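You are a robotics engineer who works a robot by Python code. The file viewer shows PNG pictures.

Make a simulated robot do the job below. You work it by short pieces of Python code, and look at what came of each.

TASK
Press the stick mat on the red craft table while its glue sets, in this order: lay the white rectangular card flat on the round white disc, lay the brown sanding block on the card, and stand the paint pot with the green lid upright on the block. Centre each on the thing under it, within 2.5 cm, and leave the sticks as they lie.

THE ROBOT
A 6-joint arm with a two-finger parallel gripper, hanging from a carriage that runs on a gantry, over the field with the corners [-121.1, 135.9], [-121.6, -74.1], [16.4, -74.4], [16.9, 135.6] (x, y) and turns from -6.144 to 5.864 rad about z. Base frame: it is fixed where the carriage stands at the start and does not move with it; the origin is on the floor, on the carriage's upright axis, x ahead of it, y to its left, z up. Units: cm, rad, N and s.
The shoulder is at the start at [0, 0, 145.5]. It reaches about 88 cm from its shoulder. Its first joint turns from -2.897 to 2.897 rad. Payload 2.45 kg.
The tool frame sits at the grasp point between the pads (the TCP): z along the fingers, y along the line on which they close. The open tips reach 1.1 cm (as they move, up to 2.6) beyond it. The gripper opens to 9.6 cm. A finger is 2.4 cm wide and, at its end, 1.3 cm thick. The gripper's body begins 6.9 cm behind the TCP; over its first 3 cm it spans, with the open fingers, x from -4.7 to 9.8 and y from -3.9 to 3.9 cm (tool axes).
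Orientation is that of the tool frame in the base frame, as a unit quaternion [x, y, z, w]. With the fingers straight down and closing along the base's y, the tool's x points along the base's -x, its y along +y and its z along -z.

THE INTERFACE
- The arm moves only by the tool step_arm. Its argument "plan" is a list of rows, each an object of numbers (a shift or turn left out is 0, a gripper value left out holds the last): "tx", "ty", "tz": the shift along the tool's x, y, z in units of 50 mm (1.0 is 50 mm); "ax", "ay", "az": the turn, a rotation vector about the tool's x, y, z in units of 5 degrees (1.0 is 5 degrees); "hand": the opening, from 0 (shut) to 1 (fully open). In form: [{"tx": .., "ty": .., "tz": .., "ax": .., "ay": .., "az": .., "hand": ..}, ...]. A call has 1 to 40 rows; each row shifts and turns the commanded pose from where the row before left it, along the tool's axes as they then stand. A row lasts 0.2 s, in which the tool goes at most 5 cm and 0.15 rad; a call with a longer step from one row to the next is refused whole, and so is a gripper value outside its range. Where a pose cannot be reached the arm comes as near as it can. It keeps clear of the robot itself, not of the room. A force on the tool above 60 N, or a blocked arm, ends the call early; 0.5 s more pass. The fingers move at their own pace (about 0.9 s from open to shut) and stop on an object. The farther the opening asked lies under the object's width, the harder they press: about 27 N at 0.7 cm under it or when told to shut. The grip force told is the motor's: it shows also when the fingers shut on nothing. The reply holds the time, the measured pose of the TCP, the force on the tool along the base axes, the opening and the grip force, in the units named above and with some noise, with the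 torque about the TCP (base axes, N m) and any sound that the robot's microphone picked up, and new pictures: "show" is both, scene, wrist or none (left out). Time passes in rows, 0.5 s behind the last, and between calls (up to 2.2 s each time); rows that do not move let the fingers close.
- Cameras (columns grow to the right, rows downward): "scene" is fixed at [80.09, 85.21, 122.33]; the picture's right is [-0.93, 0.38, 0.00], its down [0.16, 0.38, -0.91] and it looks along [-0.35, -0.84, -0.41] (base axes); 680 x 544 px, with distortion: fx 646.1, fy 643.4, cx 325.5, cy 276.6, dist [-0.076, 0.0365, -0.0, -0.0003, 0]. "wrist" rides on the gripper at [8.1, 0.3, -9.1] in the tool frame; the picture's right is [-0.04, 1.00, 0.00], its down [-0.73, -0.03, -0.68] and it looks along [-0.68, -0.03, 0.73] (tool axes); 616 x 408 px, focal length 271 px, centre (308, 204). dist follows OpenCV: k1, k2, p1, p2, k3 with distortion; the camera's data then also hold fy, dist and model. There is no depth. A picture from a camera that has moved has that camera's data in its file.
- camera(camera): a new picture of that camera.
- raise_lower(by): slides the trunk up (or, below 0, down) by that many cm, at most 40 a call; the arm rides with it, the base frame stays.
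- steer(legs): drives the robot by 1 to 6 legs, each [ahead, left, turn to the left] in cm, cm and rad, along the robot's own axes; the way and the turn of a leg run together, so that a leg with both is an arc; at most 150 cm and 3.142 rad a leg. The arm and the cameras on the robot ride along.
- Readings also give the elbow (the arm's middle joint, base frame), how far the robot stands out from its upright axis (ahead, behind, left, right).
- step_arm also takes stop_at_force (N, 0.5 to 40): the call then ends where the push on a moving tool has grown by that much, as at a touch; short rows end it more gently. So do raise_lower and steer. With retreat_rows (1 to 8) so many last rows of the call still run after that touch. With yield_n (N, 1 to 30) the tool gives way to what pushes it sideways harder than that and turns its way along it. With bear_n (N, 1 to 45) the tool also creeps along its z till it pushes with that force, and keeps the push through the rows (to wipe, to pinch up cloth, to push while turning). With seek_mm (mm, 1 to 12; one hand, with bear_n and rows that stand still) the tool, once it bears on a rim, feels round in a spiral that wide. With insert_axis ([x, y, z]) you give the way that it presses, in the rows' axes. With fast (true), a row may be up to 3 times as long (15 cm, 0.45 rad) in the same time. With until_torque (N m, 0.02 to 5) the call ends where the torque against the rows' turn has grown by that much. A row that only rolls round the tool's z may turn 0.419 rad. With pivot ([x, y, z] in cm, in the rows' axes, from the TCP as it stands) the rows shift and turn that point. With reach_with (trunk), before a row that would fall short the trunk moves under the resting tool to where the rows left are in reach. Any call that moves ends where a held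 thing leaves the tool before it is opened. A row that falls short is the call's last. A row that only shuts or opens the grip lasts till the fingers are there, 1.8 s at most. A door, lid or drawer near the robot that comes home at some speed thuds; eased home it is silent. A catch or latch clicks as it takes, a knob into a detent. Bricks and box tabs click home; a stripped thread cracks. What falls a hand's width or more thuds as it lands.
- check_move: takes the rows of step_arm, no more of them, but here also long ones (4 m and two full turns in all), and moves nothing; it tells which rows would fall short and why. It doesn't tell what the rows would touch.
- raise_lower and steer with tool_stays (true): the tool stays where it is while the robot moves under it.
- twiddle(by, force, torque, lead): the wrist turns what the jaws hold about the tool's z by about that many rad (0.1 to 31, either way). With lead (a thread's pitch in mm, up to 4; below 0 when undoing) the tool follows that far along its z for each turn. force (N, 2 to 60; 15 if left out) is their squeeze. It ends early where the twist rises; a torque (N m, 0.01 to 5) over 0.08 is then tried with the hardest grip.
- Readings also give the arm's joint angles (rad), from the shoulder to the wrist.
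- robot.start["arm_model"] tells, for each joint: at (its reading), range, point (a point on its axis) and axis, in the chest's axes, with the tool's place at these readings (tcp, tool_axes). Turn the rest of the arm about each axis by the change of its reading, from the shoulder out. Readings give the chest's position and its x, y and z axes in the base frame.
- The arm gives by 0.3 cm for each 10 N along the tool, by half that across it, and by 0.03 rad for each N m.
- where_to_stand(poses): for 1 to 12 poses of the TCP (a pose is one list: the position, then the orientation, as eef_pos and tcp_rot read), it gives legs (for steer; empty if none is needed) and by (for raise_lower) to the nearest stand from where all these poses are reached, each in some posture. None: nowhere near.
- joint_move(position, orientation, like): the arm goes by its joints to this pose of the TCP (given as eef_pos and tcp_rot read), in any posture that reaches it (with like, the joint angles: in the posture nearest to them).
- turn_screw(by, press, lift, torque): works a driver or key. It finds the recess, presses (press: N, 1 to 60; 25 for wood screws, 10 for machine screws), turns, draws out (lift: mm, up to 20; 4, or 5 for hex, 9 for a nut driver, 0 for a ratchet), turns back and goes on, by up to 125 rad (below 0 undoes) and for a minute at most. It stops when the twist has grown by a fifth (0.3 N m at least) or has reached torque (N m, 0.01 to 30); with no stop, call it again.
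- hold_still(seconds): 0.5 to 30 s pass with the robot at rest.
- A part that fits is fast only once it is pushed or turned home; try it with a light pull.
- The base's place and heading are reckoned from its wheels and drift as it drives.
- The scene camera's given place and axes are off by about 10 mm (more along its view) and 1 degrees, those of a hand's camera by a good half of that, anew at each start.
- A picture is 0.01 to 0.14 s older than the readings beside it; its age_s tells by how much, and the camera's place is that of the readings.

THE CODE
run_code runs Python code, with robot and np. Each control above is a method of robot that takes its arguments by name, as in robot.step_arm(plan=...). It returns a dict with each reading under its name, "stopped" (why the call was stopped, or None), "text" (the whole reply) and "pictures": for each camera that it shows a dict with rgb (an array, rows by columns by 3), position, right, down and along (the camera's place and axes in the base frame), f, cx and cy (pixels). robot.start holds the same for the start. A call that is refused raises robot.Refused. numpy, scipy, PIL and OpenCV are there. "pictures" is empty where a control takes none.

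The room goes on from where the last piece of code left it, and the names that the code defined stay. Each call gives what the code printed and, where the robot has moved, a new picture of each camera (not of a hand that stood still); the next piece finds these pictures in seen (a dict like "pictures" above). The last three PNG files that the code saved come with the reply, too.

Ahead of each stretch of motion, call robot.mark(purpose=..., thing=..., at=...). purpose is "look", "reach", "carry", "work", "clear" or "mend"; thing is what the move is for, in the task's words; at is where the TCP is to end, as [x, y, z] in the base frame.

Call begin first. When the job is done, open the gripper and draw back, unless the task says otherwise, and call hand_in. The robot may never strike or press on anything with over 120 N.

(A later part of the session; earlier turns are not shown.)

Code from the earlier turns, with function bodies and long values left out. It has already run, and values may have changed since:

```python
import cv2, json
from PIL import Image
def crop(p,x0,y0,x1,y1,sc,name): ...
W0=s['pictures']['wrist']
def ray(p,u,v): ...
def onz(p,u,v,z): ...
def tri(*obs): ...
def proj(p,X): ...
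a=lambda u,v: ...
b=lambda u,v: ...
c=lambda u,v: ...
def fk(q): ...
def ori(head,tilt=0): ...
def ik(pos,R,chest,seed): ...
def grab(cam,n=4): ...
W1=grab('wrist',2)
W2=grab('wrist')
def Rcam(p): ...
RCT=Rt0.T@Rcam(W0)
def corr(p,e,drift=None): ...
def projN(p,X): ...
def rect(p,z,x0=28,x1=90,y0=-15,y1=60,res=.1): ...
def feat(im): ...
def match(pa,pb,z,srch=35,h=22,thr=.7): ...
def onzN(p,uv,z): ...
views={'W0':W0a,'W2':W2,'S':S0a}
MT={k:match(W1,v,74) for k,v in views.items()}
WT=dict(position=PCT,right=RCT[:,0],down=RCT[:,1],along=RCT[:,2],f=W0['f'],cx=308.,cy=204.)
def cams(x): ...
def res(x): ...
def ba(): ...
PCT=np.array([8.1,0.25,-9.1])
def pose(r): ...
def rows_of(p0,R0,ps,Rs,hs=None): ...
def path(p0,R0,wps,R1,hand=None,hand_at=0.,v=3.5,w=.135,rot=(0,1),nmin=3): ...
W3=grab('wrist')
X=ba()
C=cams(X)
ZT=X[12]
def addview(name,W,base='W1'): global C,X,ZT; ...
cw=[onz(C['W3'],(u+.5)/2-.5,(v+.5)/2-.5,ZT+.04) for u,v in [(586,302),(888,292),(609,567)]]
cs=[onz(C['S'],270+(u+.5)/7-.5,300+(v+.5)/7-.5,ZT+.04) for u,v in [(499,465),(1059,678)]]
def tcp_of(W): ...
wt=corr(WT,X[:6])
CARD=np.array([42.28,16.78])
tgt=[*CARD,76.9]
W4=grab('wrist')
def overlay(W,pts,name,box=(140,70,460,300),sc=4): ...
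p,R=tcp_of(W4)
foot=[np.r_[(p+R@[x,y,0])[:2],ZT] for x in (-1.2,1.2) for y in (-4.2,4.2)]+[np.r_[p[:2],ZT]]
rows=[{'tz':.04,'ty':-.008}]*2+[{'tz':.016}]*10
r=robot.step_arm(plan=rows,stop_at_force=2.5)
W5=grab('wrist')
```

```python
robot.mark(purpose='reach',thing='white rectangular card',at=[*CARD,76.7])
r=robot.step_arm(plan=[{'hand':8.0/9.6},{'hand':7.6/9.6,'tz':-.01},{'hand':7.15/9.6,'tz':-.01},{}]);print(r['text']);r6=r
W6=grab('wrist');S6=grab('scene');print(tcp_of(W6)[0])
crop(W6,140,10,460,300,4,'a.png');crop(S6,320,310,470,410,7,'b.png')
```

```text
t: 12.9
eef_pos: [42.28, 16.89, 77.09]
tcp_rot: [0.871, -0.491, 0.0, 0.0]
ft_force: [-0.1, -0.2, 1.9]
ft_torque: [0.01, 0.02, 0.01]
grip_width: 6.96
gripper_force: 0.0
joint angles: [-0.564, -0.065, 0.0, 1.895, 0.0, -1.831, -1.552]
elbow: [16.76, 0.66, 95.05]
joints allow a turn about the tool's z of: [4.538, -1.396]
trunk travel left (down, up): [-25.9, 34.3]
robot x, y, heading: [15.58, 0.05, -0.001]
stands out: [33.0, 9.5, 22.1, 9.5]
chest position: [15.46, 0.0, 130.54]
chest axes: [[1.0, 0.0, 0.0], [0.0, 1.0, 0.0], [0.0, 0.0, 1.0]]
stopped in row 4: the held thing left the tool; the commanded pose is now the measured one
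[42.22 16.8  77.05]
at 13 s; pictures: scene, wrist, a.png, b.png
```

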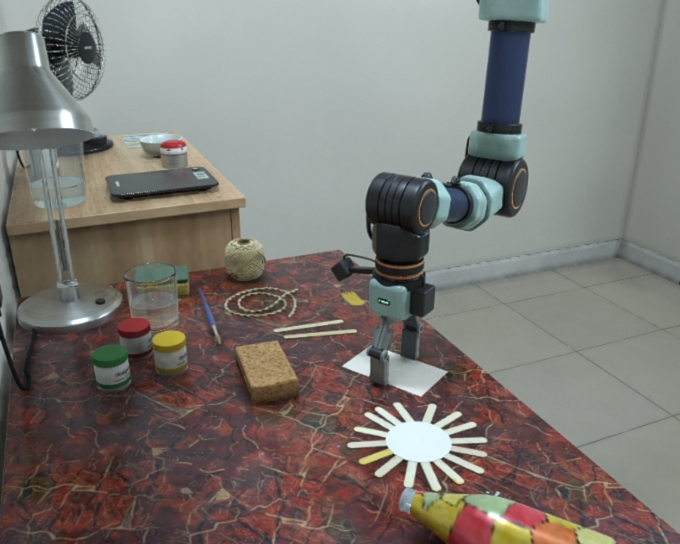

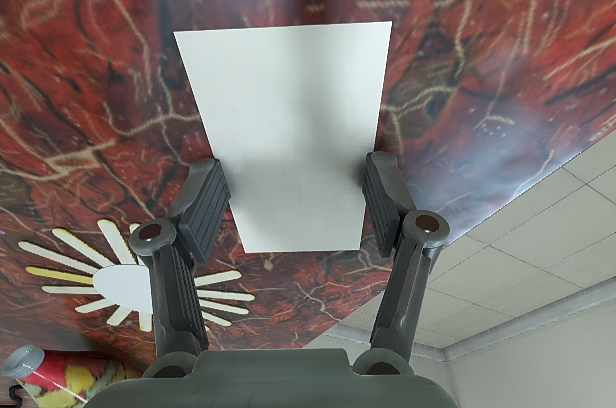

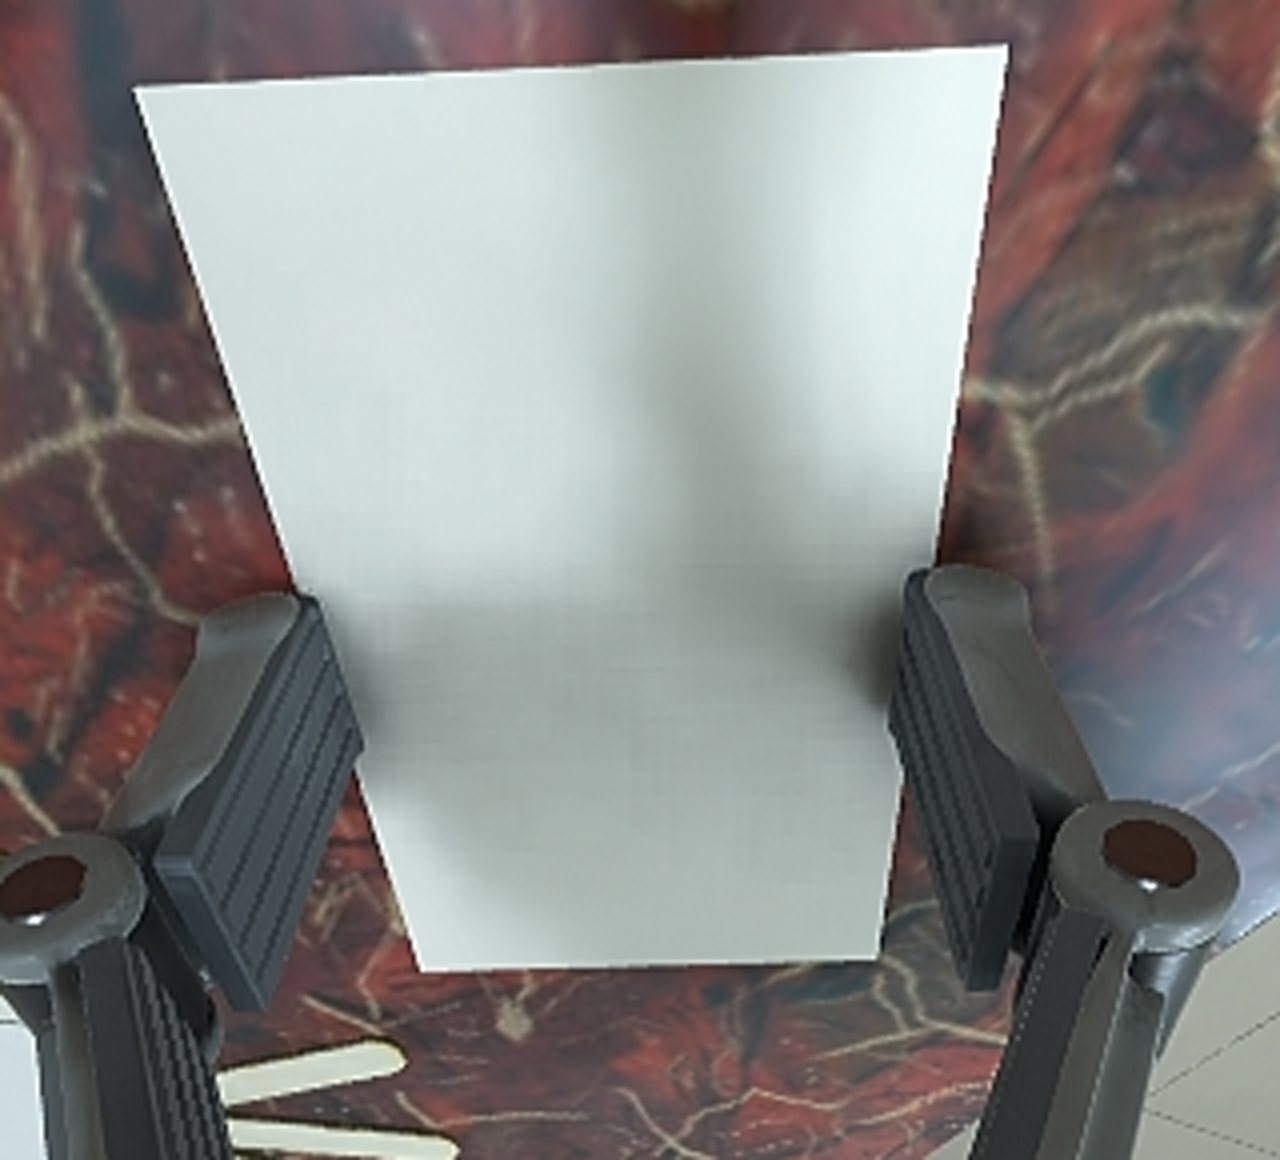

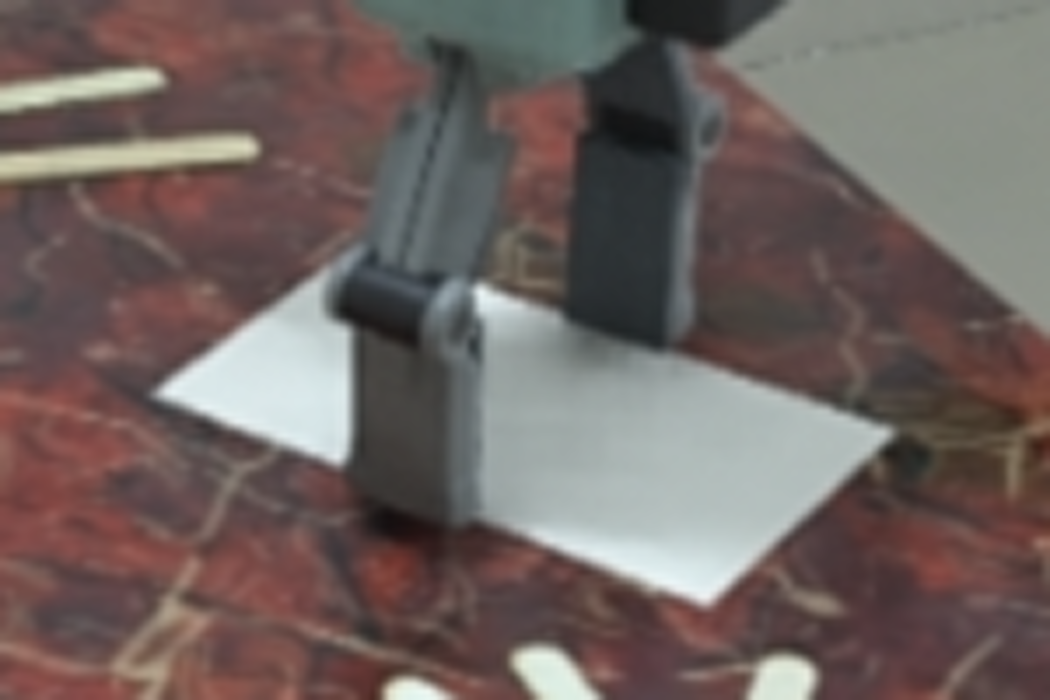

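```python
W6=grab('wrist',12);S6=grab('scene',12);print(tcp_of(W6)[0])
wt=corr(WT,X[:6])
def side(W,y0,y1,xp=1.2,z0=-1,z1=3.2,res=.007):
    Y,Z=np.meshgrid(np.arange(y0,y1,res),np.arange(z0,z1,res))
    uv=projN(wt,np.c_[np.full(Y.size,xp),Y.ravel(),Z.ravel()]).astype(np.float32)
    im=cv2.remap(W['rgb'],uv[:,0].reshape(Y.shape),uv[:,1].reshape(Y.shape),cv2.INTER_CUBIC)
    im=(255*(im/255.)**.6).astype(np.uint8)
    zt=tcp_of(W)[0][2]-ZT;k=int((zt-z0)/res);im[k,::3]=(0,255,0)
    for y in np.arange(np.ceil(y0*2)/2,y1,.5): j=int((y-y0)/res);im[-15:,j]=(255,255,0)
    return im
Image.fromarray(np.vstack([np.hstack([side(W,-6.2,-2.6),side(W,2.6,6.2)]) for W in (W5,W6)])).save('a.png')
g=dict(S6,rgb=(255*(S6['rgb']/255.)**.7).astype(np.uint8))
crop(g,360,335,430,395,16,'b.png')
g=dict(W6,rgb=(255*(W6['rgb']/255.)**.6).astype(np.uint8))
A=cv2.resize(g['rgb'][145:225,175:245],None,fx=10,fy=10,interpolation=cv2.INTER_CUBIC);B=cv2.resize(g['rgb'][140:220,345:415],None,fx=10,fy=10,interpolation=cv2.INTER_CUBIC)
Image.fromarray(np.hstack([A,B])).save('c.png')
```

```text
[42.22 16.8  77.05]
at 13 s; pictures: a.png, b.png, c.png
```

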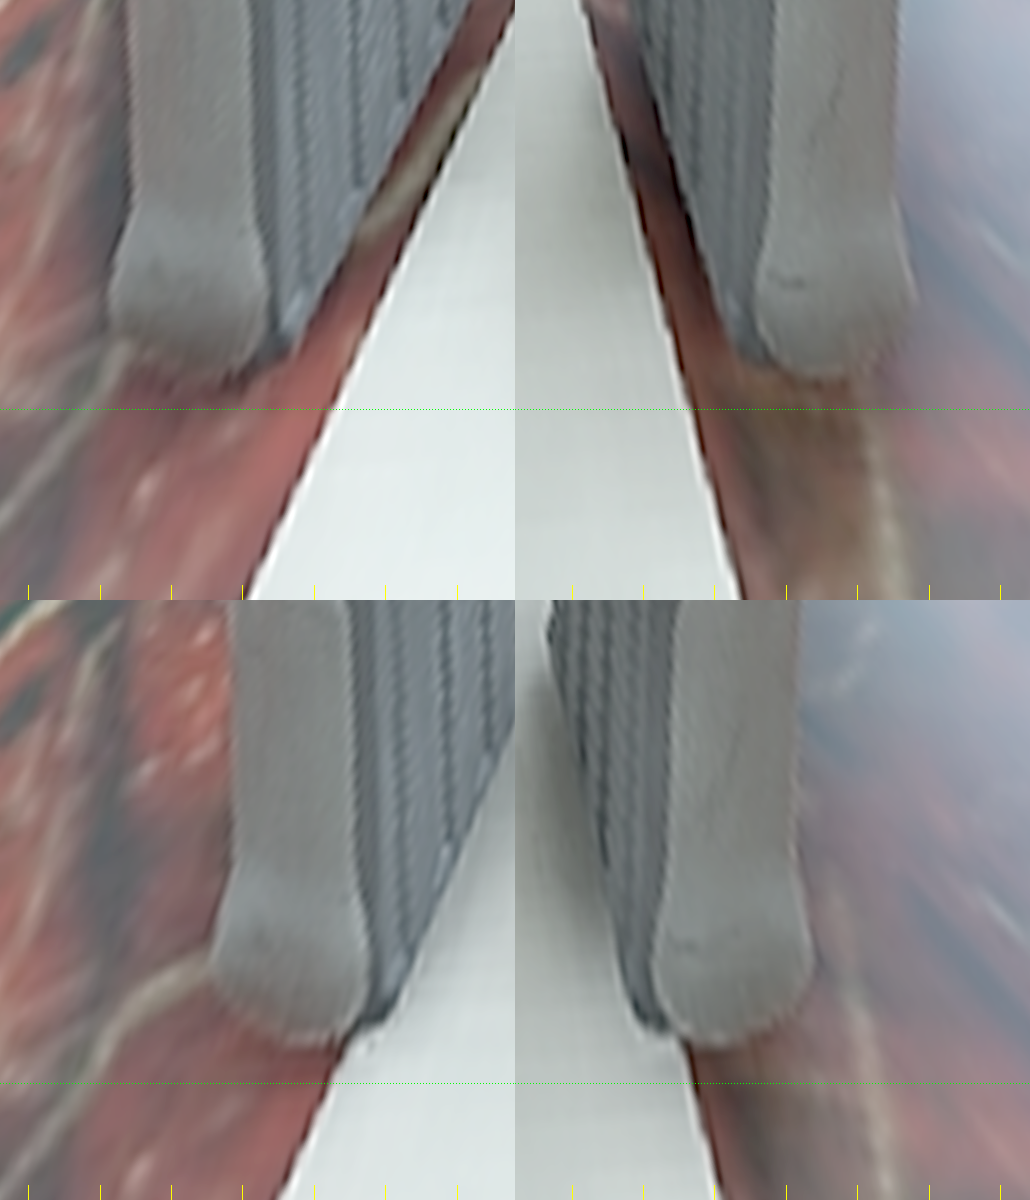

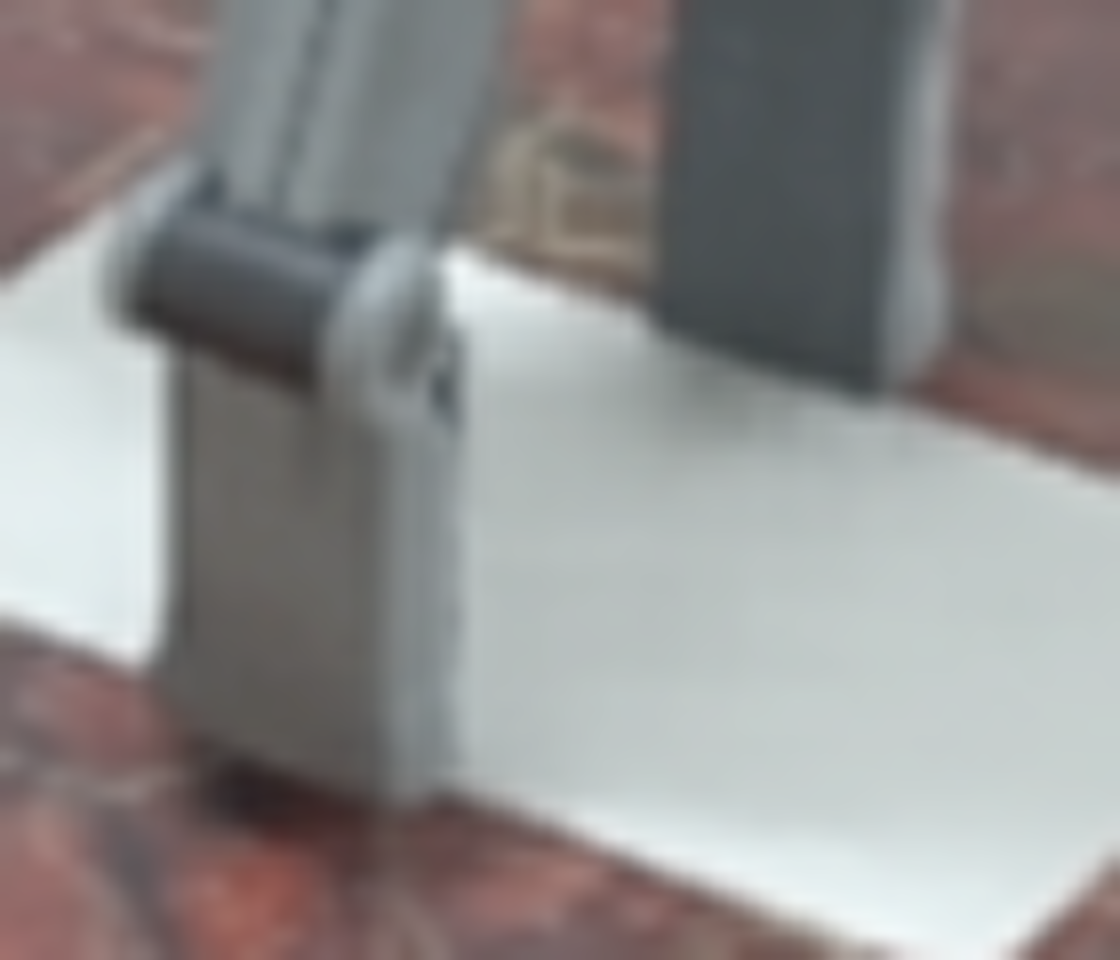

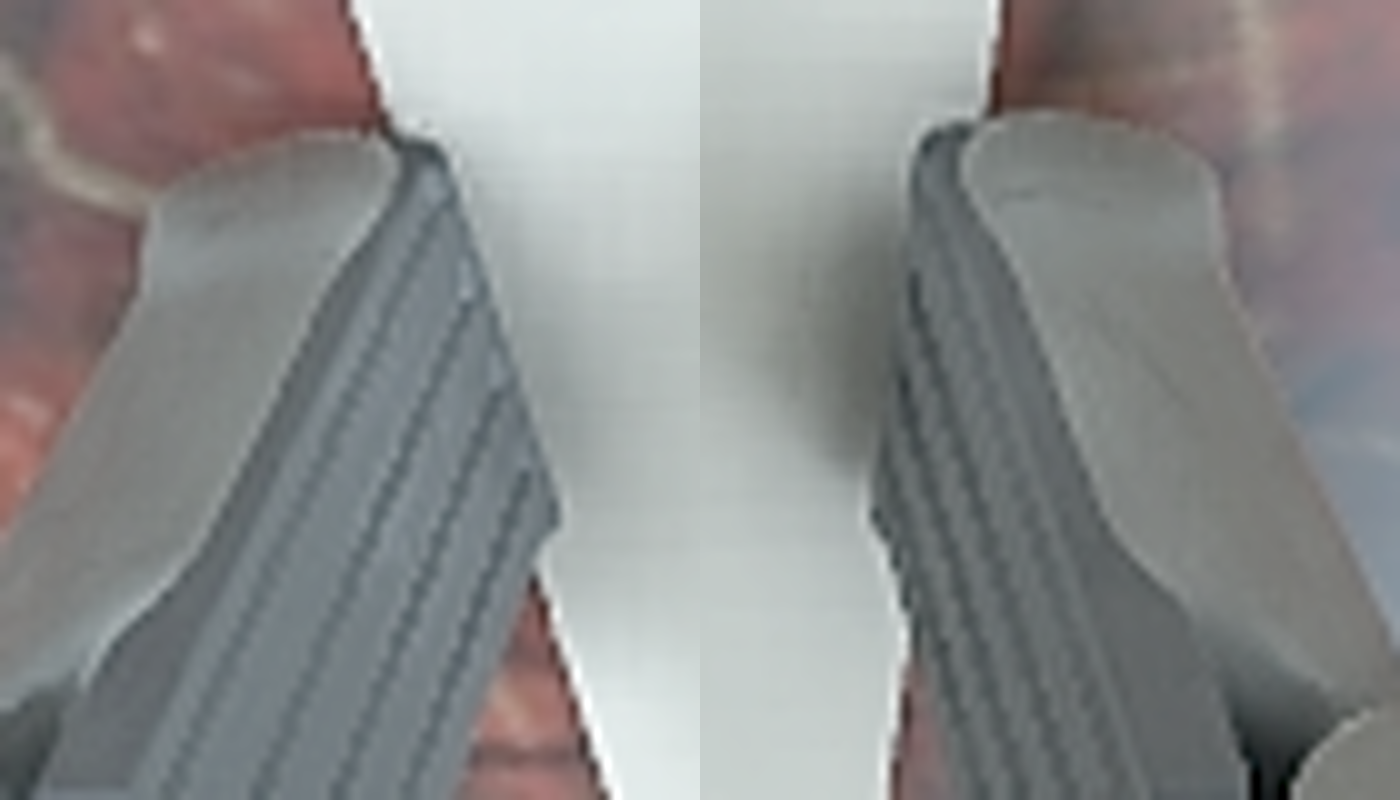

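```python
addview('W5',W5);addview('W6',W6)
ims=[]
for k in ('S','W0','W5','W6','W3'):
    im=rect(C[k],ZT,x0=28,x1=34,y0=5,y1=35,res=.025);im[int((31-28)/.025),::6]=(0,255,0);ims.append(im)
Image.fromarray(np.vstack(ims)).save('a.png')
print(C['W5']['position'],C['W6']['position'])
cw=np.array([onz(C['W6'],140+(u+.5)/4-.5,10+(v+.5)/4-.5,ZT+.04) for u,v in [(134,88),(1009,43),(877,960),(421,972)]]);print(cw,cw.mean(0))
CH=np.array([15.46,0,130.54])
for pp,h in (([33.1,16.8,77.3],360),([29.2,16.8,76.5],360),([29.2,16.8,79],360),([43.4,32.5,79],360)):
    q,e,pts=ik(np.array(pp),ori(h),CH,r6['joint angles']);print(q,e,pts[3])
p,R=tcp_of(W6)
print(robot.check_move(plan=rows_of(p,R,[np.array(x) for x in ([33.1,16.8,77.3],[29.2,16.8,78],[29.2,16.8,76.3],[29.2,16.8,79],[43.4,32.5,79])],[ori(360)]*5))['text'])
```

```text
14 14 [ 0.   -0.05]
wrist [ 0.85 -0.35  0.13] [-0.17 -0.2   0.33] scene [-0.28 -0.07 -0.04] [ 0.93 -0.13  0.22] z 74.6740000221958 med 0.16273039828706715
[[-0.05 -0.01  0.04 -0.06 -0.02 -0.11]
 [-0.16  0.07 -0.04  0.05  0.03  0.03]
 [ 0.03  0.    0.08  0.04  0.02 -0.05]
 [-0.02  0.06 -0.07  0.03  0.07  0.01]
 [ 0.02 -0.06  0.02  0.03 -0.09  0.12]]
13 13 [-0.01  0.02]
wrist [ 0.85 -0.35  0.13] [-0.19 -0.2   0.34] scene [-0.28 -0.09 -0.01] [ 0.93 -0.12  0.23] z 74.68881563383535 med 0.16548187087275323
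[[-0.05 -0.01  0.04 -0.06 -0.01 -0.11]
 [-0.15  0.08 -0.04  0.05  0.04  0.02]
 [ 0.03  0.    0.1   0.04  0.03 -0.05]
 [-0.04  0.07 -0.06  0.02  0.07  0.01]
 [ 0.01 -0.05  0.04  0.02 -0.09  0.11]
 [ 0.02 -0.01 -0.03  0.05  0.01  0.03]]
[45.64  9.15 85.35] [45.57  9.2  85.81]
[[48.74 13.25 74.73]
 [42.21  9.33 74.73]
 [35.69 20.29 74.73]
 [42.23 24.2  74.73]] [42.22 16.77 74.73]
[-0.76 -0.27  0.    2.09  0.   -1.82 -2.38] 2.5000931702114964e-11 [11.11 -4.14 95.47]
[-0.89 -0.35  0.    2.13  0.   -1.78 -2.26] 2.867870520473917e-14 [ 9.88 -6.82 96.06]
[-0.89 -0.34  0.    2.2   0.   -1.86 -2.26] 7.461107666740288e-15 [10.09 -6.56 95.98]
[-0.86  0.26  0.    1.56  0.   -1.82 -2.28] 2.587704677190096e-14 [23.6   9.47 97.22]
every row is in reach
at 13 s; pictures: scene, wrist, a.png
```

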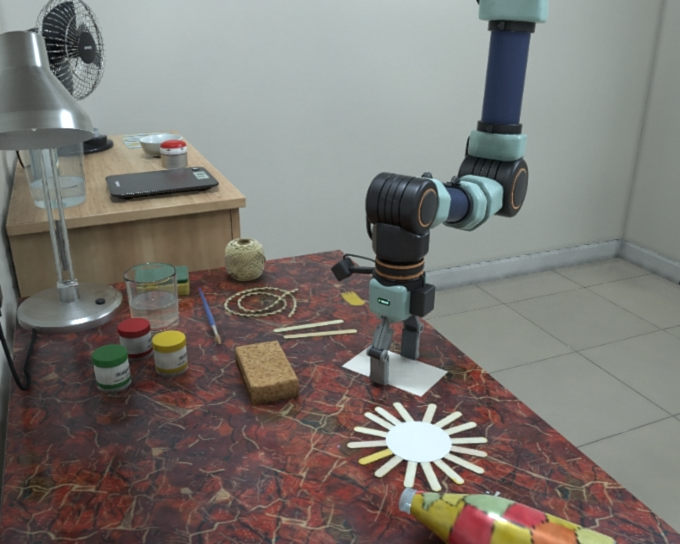

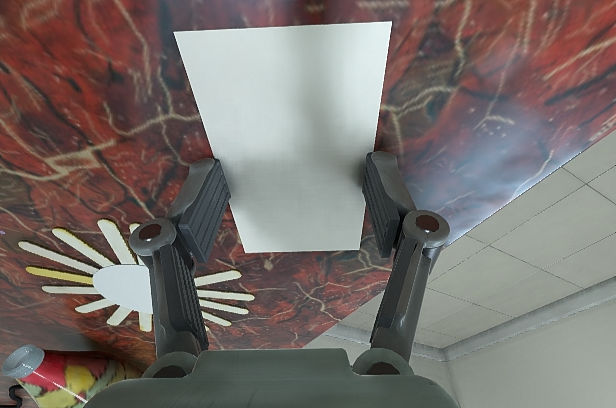

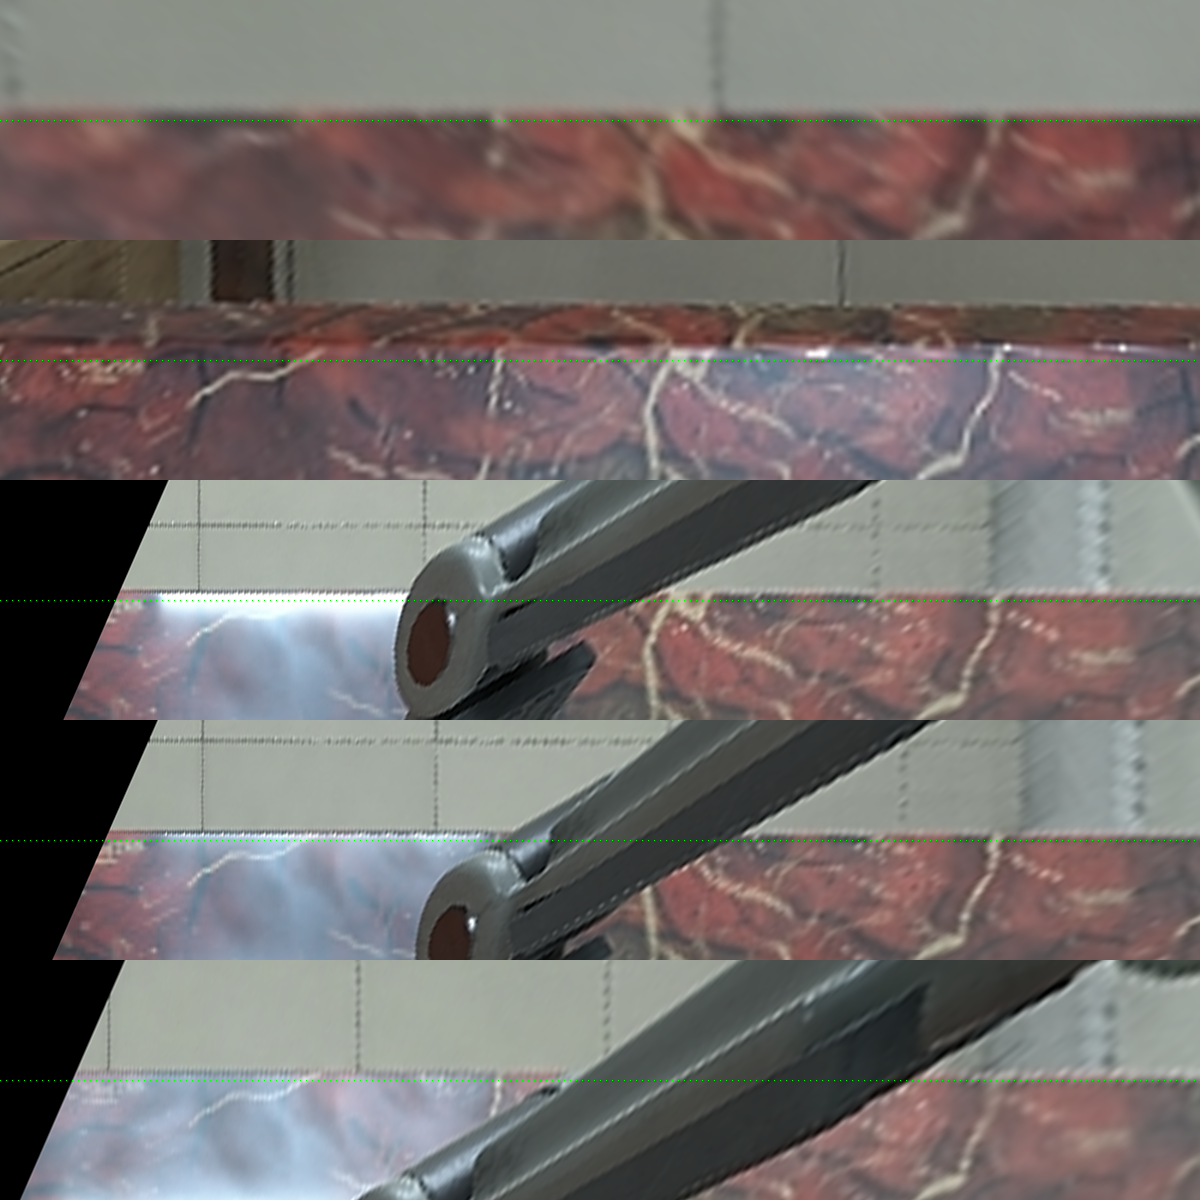

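```python
robot.mark(purpose='mend',thing='white rectangular card',at=[42.2,16.8,77.3])
r=robot.step_arm(plan=[{'tz':-.06},{'tz':-.03,'hand':5.4/9.6},{'tz':.04}]);print(r['text'])
if r['stopped'] is None:
    p=np.array([42.22,16.79,77.3]);R=ori(301.1)
    tgt=[32.8,17.0,77.3]
    rows=[{},{}]+path(p,R,[tgt],ori(360),v=.8,w=.09)
    robot.mark(purpose='work',thing='white rectangular card',at=tgt)
    r=robot.step_arm(plan=rows,bear_n=4);print(r['text']);r7=r
W7=grab('wrist');S7=grab('scene');print(tcp_of(W7))
```

```text
t: 13.6
eef_pos: [42.2, 16.91, 77.5]
tcp_rot: [0.871, -0.491, 0.0, 0.0]
ft_force: [-0.9, -0.9, 2.3]
ft_torque: [0.0, -0.03, 0.01]
grip_width: 5.36
gripper_force: 0.0
joint angles: [-0.565, -0.066, 0.0, 1.908, 0.0, -1.841, -1.55]
elbow: [16.64, 0.81, 94.88]
joints allow a turn about the tool's z of: [4.538, -1.396]
trunk travel left (down, up): [-25.9, 34.3]
robot x, y, heading: [15.57, 0.05, -0.001]
stands out: [32.9, 9.5, 22.1, 9.5]
chest position: [15.45, 0.0, 130.55]
chest axes: [[1.0, 0.0, 0.0], [0.0, 1.0, 0.0], [0.0, 0.0, 1.0]]
t: 17.3
eef_pos: [32.7, 17.05, 77.39]
tcp_rot: [1.0, 0.0, 0.002, -0.001]
ft_force: [0.5, -0.5, 2.9]
ft_torque: [0.09, 0.02, -0.08]
grip_width: 5.36
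gripper_force: 0.2
joint angles: [-0.785, -0.276, 0.0, 2.101, -0.002, -1.82, -2.356]
elbow: [11.27, -4.52, 95.62]
joints allow a turn about the tool's z of: [5.236, -0.524]
trunk travel left (down, up): [-25.9, 34.3]
robot x, y, heading: [15.57, 0.05, -0.001]
stands out: [32.8, 11.7, 22.4, 11.8]
chest position: [15.48, 0.0, 130.55]
chest axes: [[1.0, 0.0, 0.0003], [0.0, 1.0, 0.0001], [-0.0003, -0.0001, 1.0]]
(array([32.86, 17.04, 77.32]), array([[ 1.  ,  0.  ,  0.01],
       [ 0.  , -1.  , -0.  ],
       [ 0.01,  0.  , -1.  ]]))
at 17 s; pictures: scene, wrist
```

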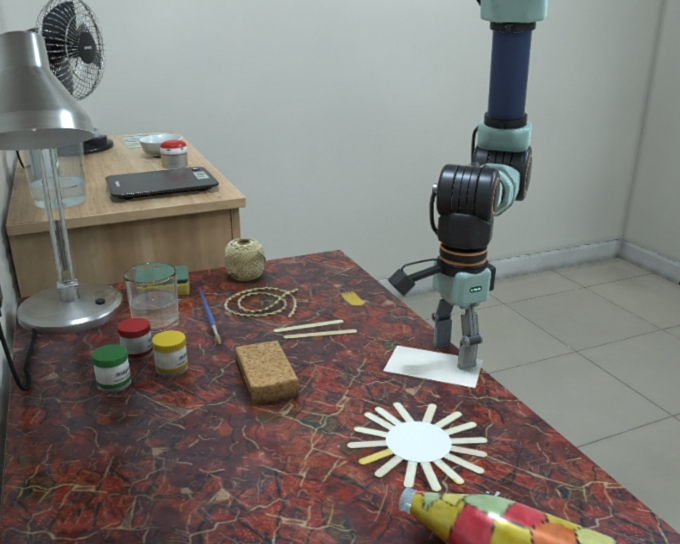

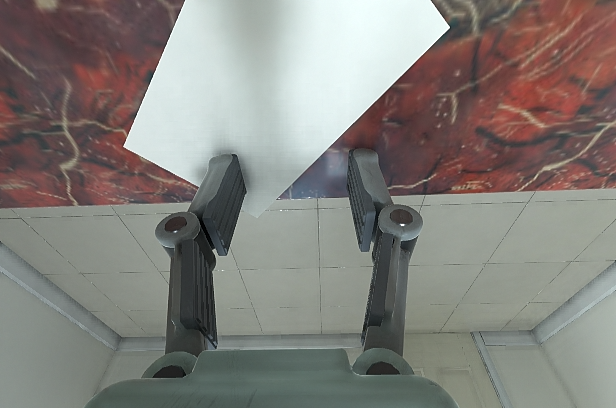

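```python
c7=corr(W7,X[:6])
cw7=np.array([onz(c7,u,v,ZT+.03) for u,v in [(123,146),(257,217.5),(450,27)]]);print(cw7)
cen=(cw7[0]+cw7[2])/2;hd=np.degrees(np.arctan2(*(cw7[2]-cw7[1])[1::-1]));print(cen,hd,np.linalg.norm(cw7[0]-cw7[1]),np.linalg.norm(cw7[2]-cw7[1]))
for y in (-3.3,3.3): print('card point',np.array([42.22,16.77,0])+ori(301)@[0,y,0],'->',cen+ori(hd)@[0,y,0],'finger',np.array([32.85,17.04,0])+ori(360)@[0,y,0])
crop(W7,100,0,480,280,3.5,'a.png');crop(S7,370,300,510,410,8,'b.png')
Image.fromarray(np.hstack([side(W7,-5.2,-1.6),side(W7,1.6,5.2)])).save('c.png')
```

```text
[[34.71 25.12 74.72]
 [29.56 19.55 74.72]
 [38.9  10.96 74.72]]
[36.8  18.04 74.72] -42.62829485964994 7.582551810967227 12.689094735047515
card point [45.05 18.47  0.  ] -> [39.04 20.47 74.72] finger [32.85 20.34  0.  ]
card point [39.39 15.07  0.  ] -> [34.57 15.61 74.72] finger [32.85 13.74  0.  ]
at 17 s; pictures: a.png, b.png, c.png
```

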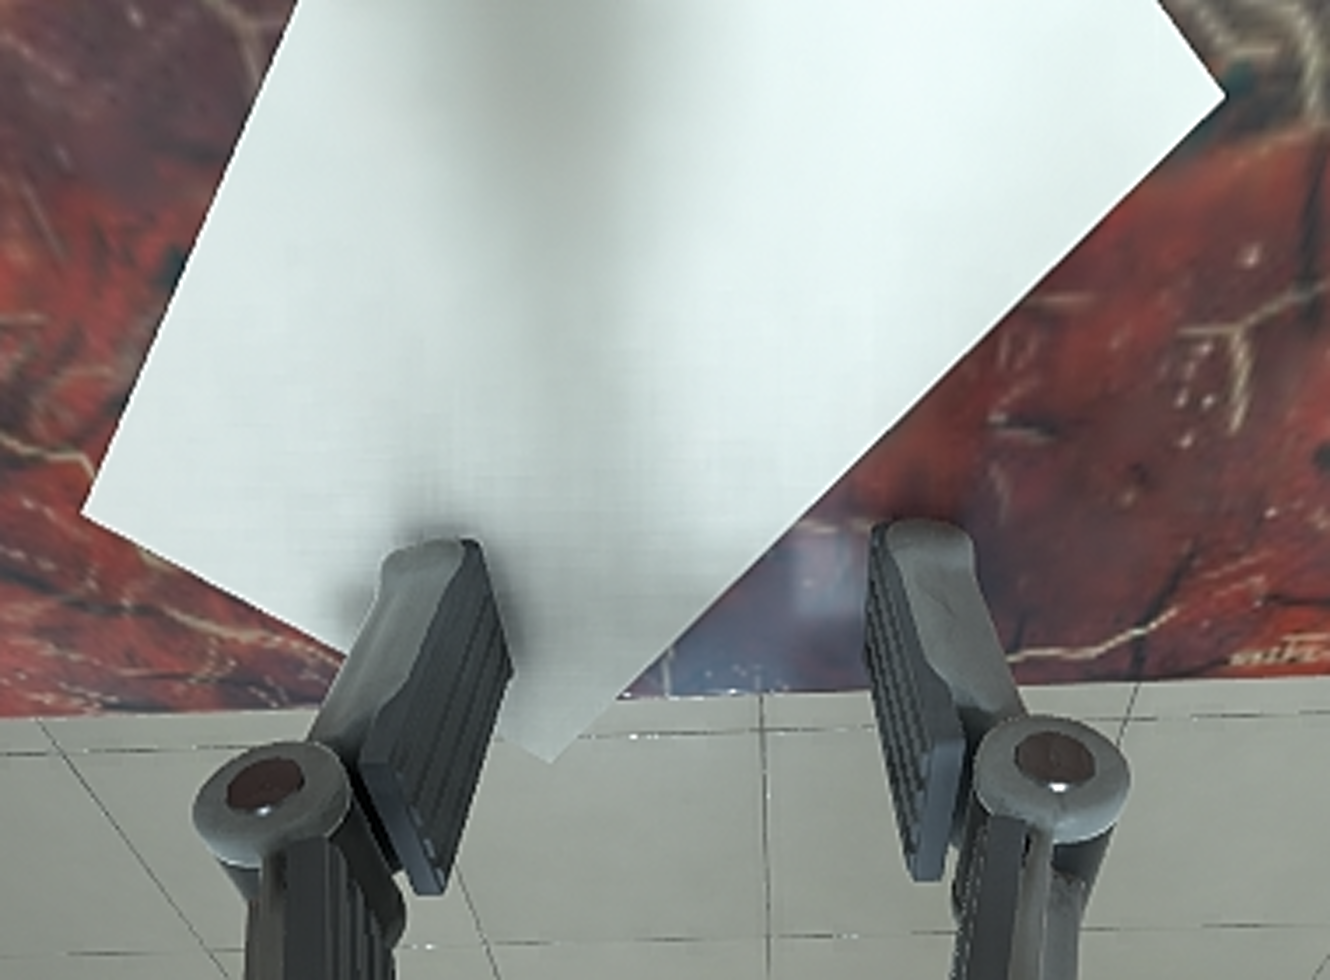

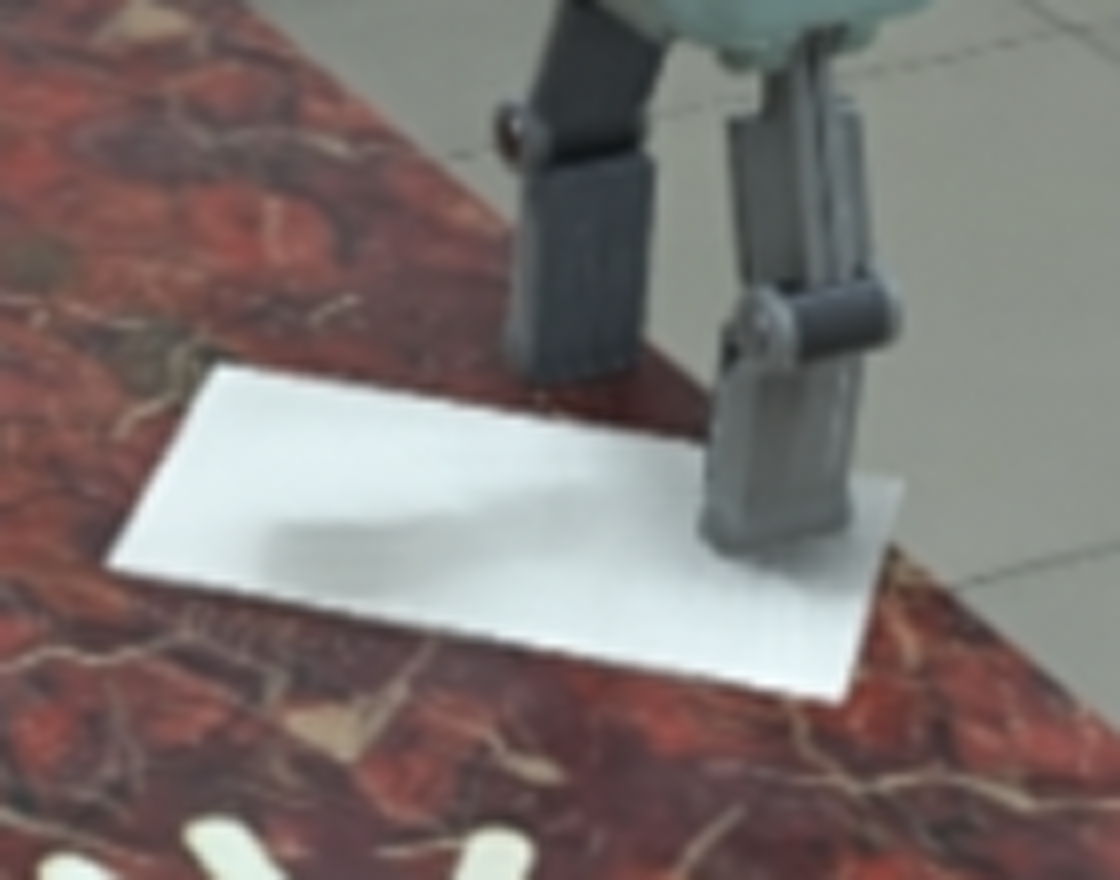

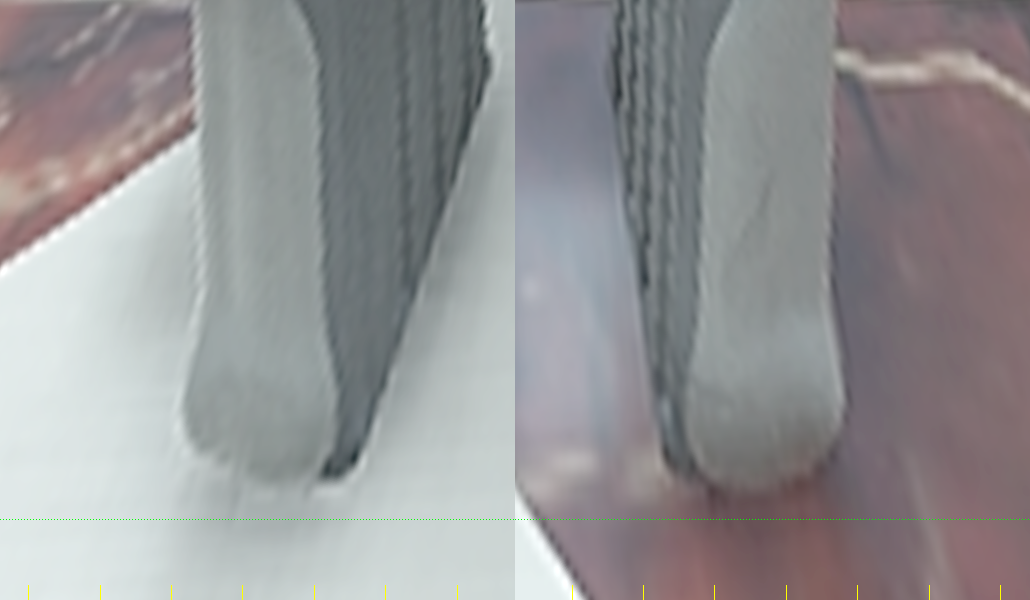

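```python
def R2(d): a=np.radians(d);return np.array([[np.cos(a),-np.sin(a)],[np.sin(a),np.cos(a)]])
def sim(c,h,p0,p1,h0,h1,k=.5,half=2.5,n=50):
    c=np.array(c,float);p0=np.array(p0);p1=np.array(p1);m=9
    for i in range(n+1):
        p=p0+(p1-p0)*i/n;hh=h0+(h1-h0)*i/n
        for a_ in (-1.2,1.2):
            for b_ in (-half,half):
                l=R2(h).T@(p+R2(hh)@[a_,b_]-c);m=min(m,6.35-abs(l[0]),3.8-abs(l[1]))
        if i==n: break
        w=np.radians(h1-h0)/n;d=c-p
        c=c+k*((p1-p0)/n+w*np.array([-d[1],d[0]]));h+=k*np.degrees(w)
    return c,h,m
best=[]
for x0 in np.arange(38.5,41,.25):
  for y0 in np.arange(14,18,.25):
    for y1 in np.arange(15,21,.5):
        c_,h_,m_=sim(cen[:2],317.4,[x0,y0],[32.1,y1],280,360,n=16)
        if abs(c_[0]-32.7)<.15: best.append((m_,x0,y0,y1,c_,h_))
best.sort(key=lambda t:-t[0]);print(*best[:5],sep='\n')
```

```text
(np.float64(0.836709517681324), np.float64(39.0), np.float64(16.0), np.float64(19.5), array([32.84, 19.12]), np.float64(357.4))
(np.float64(0.8062150754342912), np.float64(39.0), np.float64(16.25), np.float64(18.5), array([32.8 , 18.51]), np.float64(357.4))
(np.float64(0.7598860678816699), np.float64(39.0), np.float64(16.0), np.float64(19.0), array([32.76, 18.85]), np.float64(357.4))
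(np.float64(0.7492718021936309), np.float64(39.25), np.float64(16.25), np.float64(18.0), array([32.65, 18.12]), np.float64(357.4))
(np.float64(0.7492718021936309), np.float64(39.25), np.float64(16.25), np.float64(18.5), array([32.73, 18.38]), np.float64(357.4))
at 17 s; pictures: none, as the robot has not moved
```

```python
p=np.array([32.82,17.03,77.3]);R=ori(360)
A0=np.array([39.2,16.2,77.5]);A1=np.array([32.1,18.4,77.5])
robot.mark(purpose='mend',thing='white rectangular card',at=list(A0))
up=p+[0,0,.7]
rows=rows_of(p,R,[up],[R])+path(up,R,[[36,16.6,78.7],[39.2,16.2,78.1]],ori(280),hand=3.6/9.6,w=.145)+[{'tz':.08},{'tz':.04}]
r=robot.step_arm(plan=rows);print(r['text'])
if r['stopped'] is None:
    f=.55;mid=A0+(A1-A0)*f
    robot.mark(purpose='work',thing='white rectangular card',at=list(mid))
    r=robot.step_arm(plan=[{},{}]+path(A0,ori(280),[mid],ori(280+80*f),v=.8,w=.1),bear_n=4.5);print(r['text']);r8=r
W8=grab('wrist');S8=grab('scene');print(tcp_of(W8))
crop(S8,370,300,530,410,7,'b.png')
```

```text
t: 20.5
eef_pos: [39.14, 16.23, 77.7]
tcp_rot: [0.765, -0.644, -0.002, 0.002]
ft_force: [0.0, -1.2, 4.2]
ft_torque: [-0.05, 0.0, -0.04]
grip_width: 3.56
gripper_force: 0.0
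joint angles: [-0.6, -0.147, 0.0, 1.993, 0.002, -1.85, -1.143]
elbow: [14.08, -1.19, 95.1]
joints allow a turn about the tool's z of: [4.014, -1.745]
trunk travel left (down, up): [-25.9, 34.3]
robot x, y, heading: [15.57, 0.05, -0.001]
stands out: [32.8, 9.6, 21.4, 9.6]
chest position: [15.45, -0.01, 130.56]
chest axes: [[1.0, -0.0001, 0.0], [0.0001, 1.0, -0.0001], [0.0, 0.0001, 1.0]]
t: 23.4
eef_pos: [35.26, 17.46, 77.68]
tcp_rot: [0.951, -0.308, 0.001, -0.001]
ft_force: [1.0, -0.4, 3.5]
ft_torque: [0.02, 0.03, 0.0]
grip_width: 3.56
gripper_force: 0.1
joint angles: [-0.726, -0.215, 0.0, 2.058, -0.002, -1.841, -1.791]
elbow: [12.43, -2.69, 94.93]
joints allow a turn about the tool's z of: [4.712, -1.222]
trunk travel left (down, up): [-25.9, 34.3]
robot x, y, heading: [15.57, 0.05, -0.001]
stands out: [32.8, 10.5, 22.7, 10.0]
chest position: [15.46, 0.01, 130.55]
chest axes: [[1.0, 0.0, 0.0001], [0.0, 1.0, 0.0], [-0.0001, 0.0, 1.0]]
(array([35.19, 17.35, 77.65]), array([[ 0.81, -0.59,  0.  ],
       [-0.59, -0.81, -0.  ],
       [ 0.  ,  0.  , -1.  ]]))
at 23 s; pictures: scene, wrist, b.png
```

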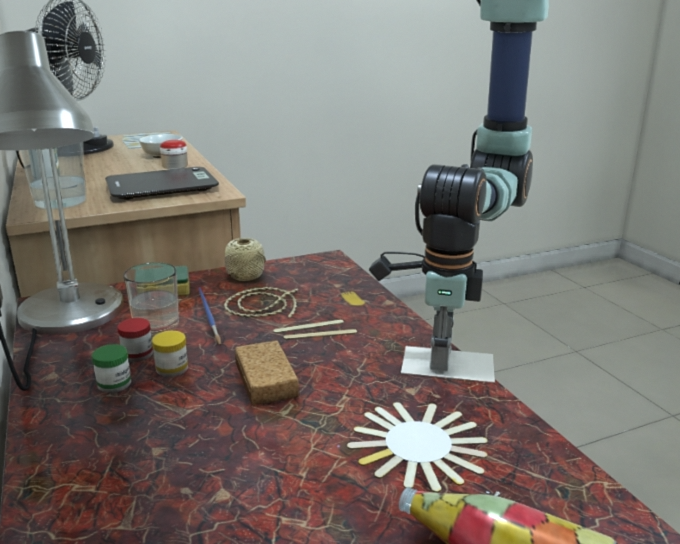

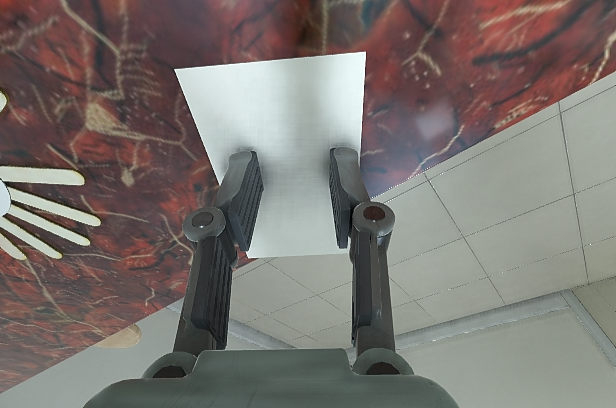

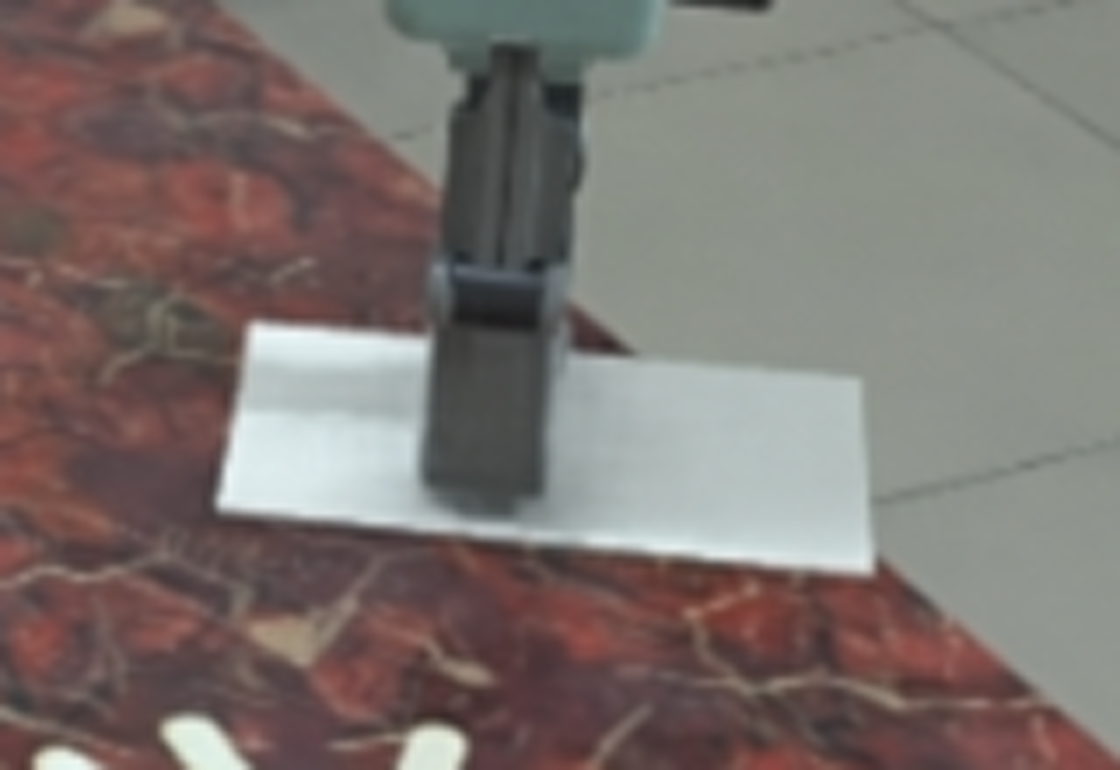

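```python
c8=corr(W8,X[:6])
print([onz(c8,u,v,ZT+.03) for u,v in [(174,69),(366,51.5)]])
cs=np.array([onz(C['S'],370+(u+.5)/7-.5,300+(v+.5)/7-.5,ZT+.03) for u,v in [(216,511),(251,320),(862,378),(876,574)]]);print(cs,cs.mean(0))
d=cs[0]+cs[1]-cs[2]-cs[3];h8=np.degrees(np.arctan2(d[1],d[0]))%360;print(h8);c8c=cs.mean(0)[:2]
for y in (-2.4,0,2.4):
    f0=A0[:2]+R2(280)@[0,y];f1=np.array([35.22,17.38])+R2(324)@[0,y]
    print(y,'finger',f0,f1-f0,'card point',c8c+R2(h8)@R2(317.4).T@(f0-cen[:2])-f0)
```

```text
[array([41.88, 18.02, 74.72]), array([37.6 , 11.64, 74.72])]
[[41.93 18.09 74.72]
 [37.58 11.6  74.72]
 [27.02 18.77 74.72]
 [31.26 25.15 74.72]] [34.45 18.4  74.72]
326.16465960229476
-2.4 finger [36.84 15.78] [-3.03 -0.34] card point [-2.01  0.39]
0 finger [39.2 16.2] [-3.98  1.18] card point [-2.1   0.75]
2.4 finger [41.56 16.62] [-4.93  2.7 ] card point [-2.19  1.1 ]
at 23 s; pictures: none, as the robot has not moved
```

```python
from scipy.optimize import nnls
EDGE=30.75
def poly(c,h):
    P_=[c+R2(h)@v for v in ([6.35,3.8],[-6.35,3.8],[-6.35,-3.8],[6.35,-3.8])];out=[]
    for i in range(4):
        a_,b_=P_[i],P_[(i+1)%4]
        if a_[0]>=EDGE: out.append(a_)
        if (a_[0]-EDGE)*(b_[0]-EDGE)<0: out.append(a_+(b_-a_)*(EDGE-a_[0])/(b_[0]-a_[0]))
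    return np.array(out)
def J(d): 
    M=np.zeros((len(d),2,3));M[:,0,0]=M[:,1,1]=1;M[:,0,2]=-d[:,1];M[:,1,2]=d[:,0];return M
def simc(c,h,p0,p1,h0,h1,mu,half,n=20,eps=.02):
    c=np.array(c,float);p0=np.array(p0,float);p1=np.array(p1,float);m=9
    for i in range(n):
        p=p0+(p1-p0)*(i+.5)/n;hh=h0+(h1-h0)*(i+.5)/n
        F=np.array([p+R2(hh)@[a_,b_] for a_ in (-1.1,1.1) for b_ in (-half,half)])
        l=(F-c)@R2(h);mm=np.minimum(6.35-abs(l[:,0]),3.8-abs(l[:,1]));m=min(m,mm.min());F=F[mm>0]
        if not len(F): continue
        vf=J(F-p)@np.r_[p1-p0,np.radians(h1-h0)]
        T=poly(c,h);N=nnls(np.vstack([100*np.ones(len(T)),100*(T-F.mean(0)).T,np.eye(len(T))]),np.r_[100,0,0,np.zeros(len(T))])[0]
        JJ=np.concatenate([J(F-c),J(T-c)]);V=np.vstack([vf,np.zeros((len(T),2))]);Wt=np.r_[np.full(len(F),mu/len(F)),N]
        w=Wt.copy()
        for _ in range(40):
            t=np.linalg.solve(np.einsum('i,ijk,ijl->kl',w,JJ,JJ),np.einsum('i,ijk,ij->k',w,JJ,V));w=Wt/np.sqrt(((JJ@t-V)**2).sum(1)+eps**2)
        c=c+t[:2]/n;h+=np.degrees(t[2])/n
    return c,round(h,1),round(m,2)
print('obs',cen[:2],317.4,c8c,h8)
for mu in (.9,1,1.05,1.1,1.15,1.2,1.3,1.5,2):
    print(mu,simc([42.22,16.77],301,[42.22,16.8],[32.85,17.04],301,360,mu,3.2),simc(cen[:2],317.4,A0[:2],[35.22,17.38],280,324,mu,2.3))
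```

```text
obs [36.8  18.04] 317.4 [34.45 18.4 ] 326.16465960229476
0.9 (array([42.1 , 16.79]), np.float64(301.0), np.float64(-6.45)) (array([36.77, 18.05]), np.float64(317.4), np.float64(-0.09))
1 (array([37.74, 17.48]), np.float64(303.5), np.float64(-3.26)) (array([36.51, 18.1 ]), np.float64(317.7), np.float64(0.04))
1.05 (array([35.66, 17.69]), np.float64(307.4), np.float64(-1.71)) (array([35.92, 18.21]), np.float64(318.7), np.float64(0.36))
1.1 (array([35.72, 17.3 ]), np.float64(314.5), np.float64(-1.53)) (array([35.16, 18.29]), np.float64(320.7), np.float64(0.8))
1.15 (array([35.27, 17.18]), np.float64(320.6), np.float64(-1.07)) (array([34.53, 18.28]), np.float64(323.5), np.float64(1.08))
1.2 (array([34.88, 17.18]), np.float64(325.6), np.float64(-0.78)) (array([34.13, 18.22]), np.float64(326.3), np.float64(1.08))
1.3 (array([34.39, 17.28]), np.float64(333.6), np.float64(-0.51)) (array([33.67, 18.06]), np.float64(331.4), np.float64(1.01))
1.5 (array([33.38, 17.32]), np.float64(350.0), np.float64(0.05)) (array([33.25, 17.89]), np.float64(338.6), np.float64(0.98))
2 (array([32.79, 17.24]), np.float64(359.7), np.float64(0.38)) (array([32.23, 17.2 ]), np.float64(359.3), np.float64(1.04))
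at 23 s; pictures: none, as the robot has not moved
```

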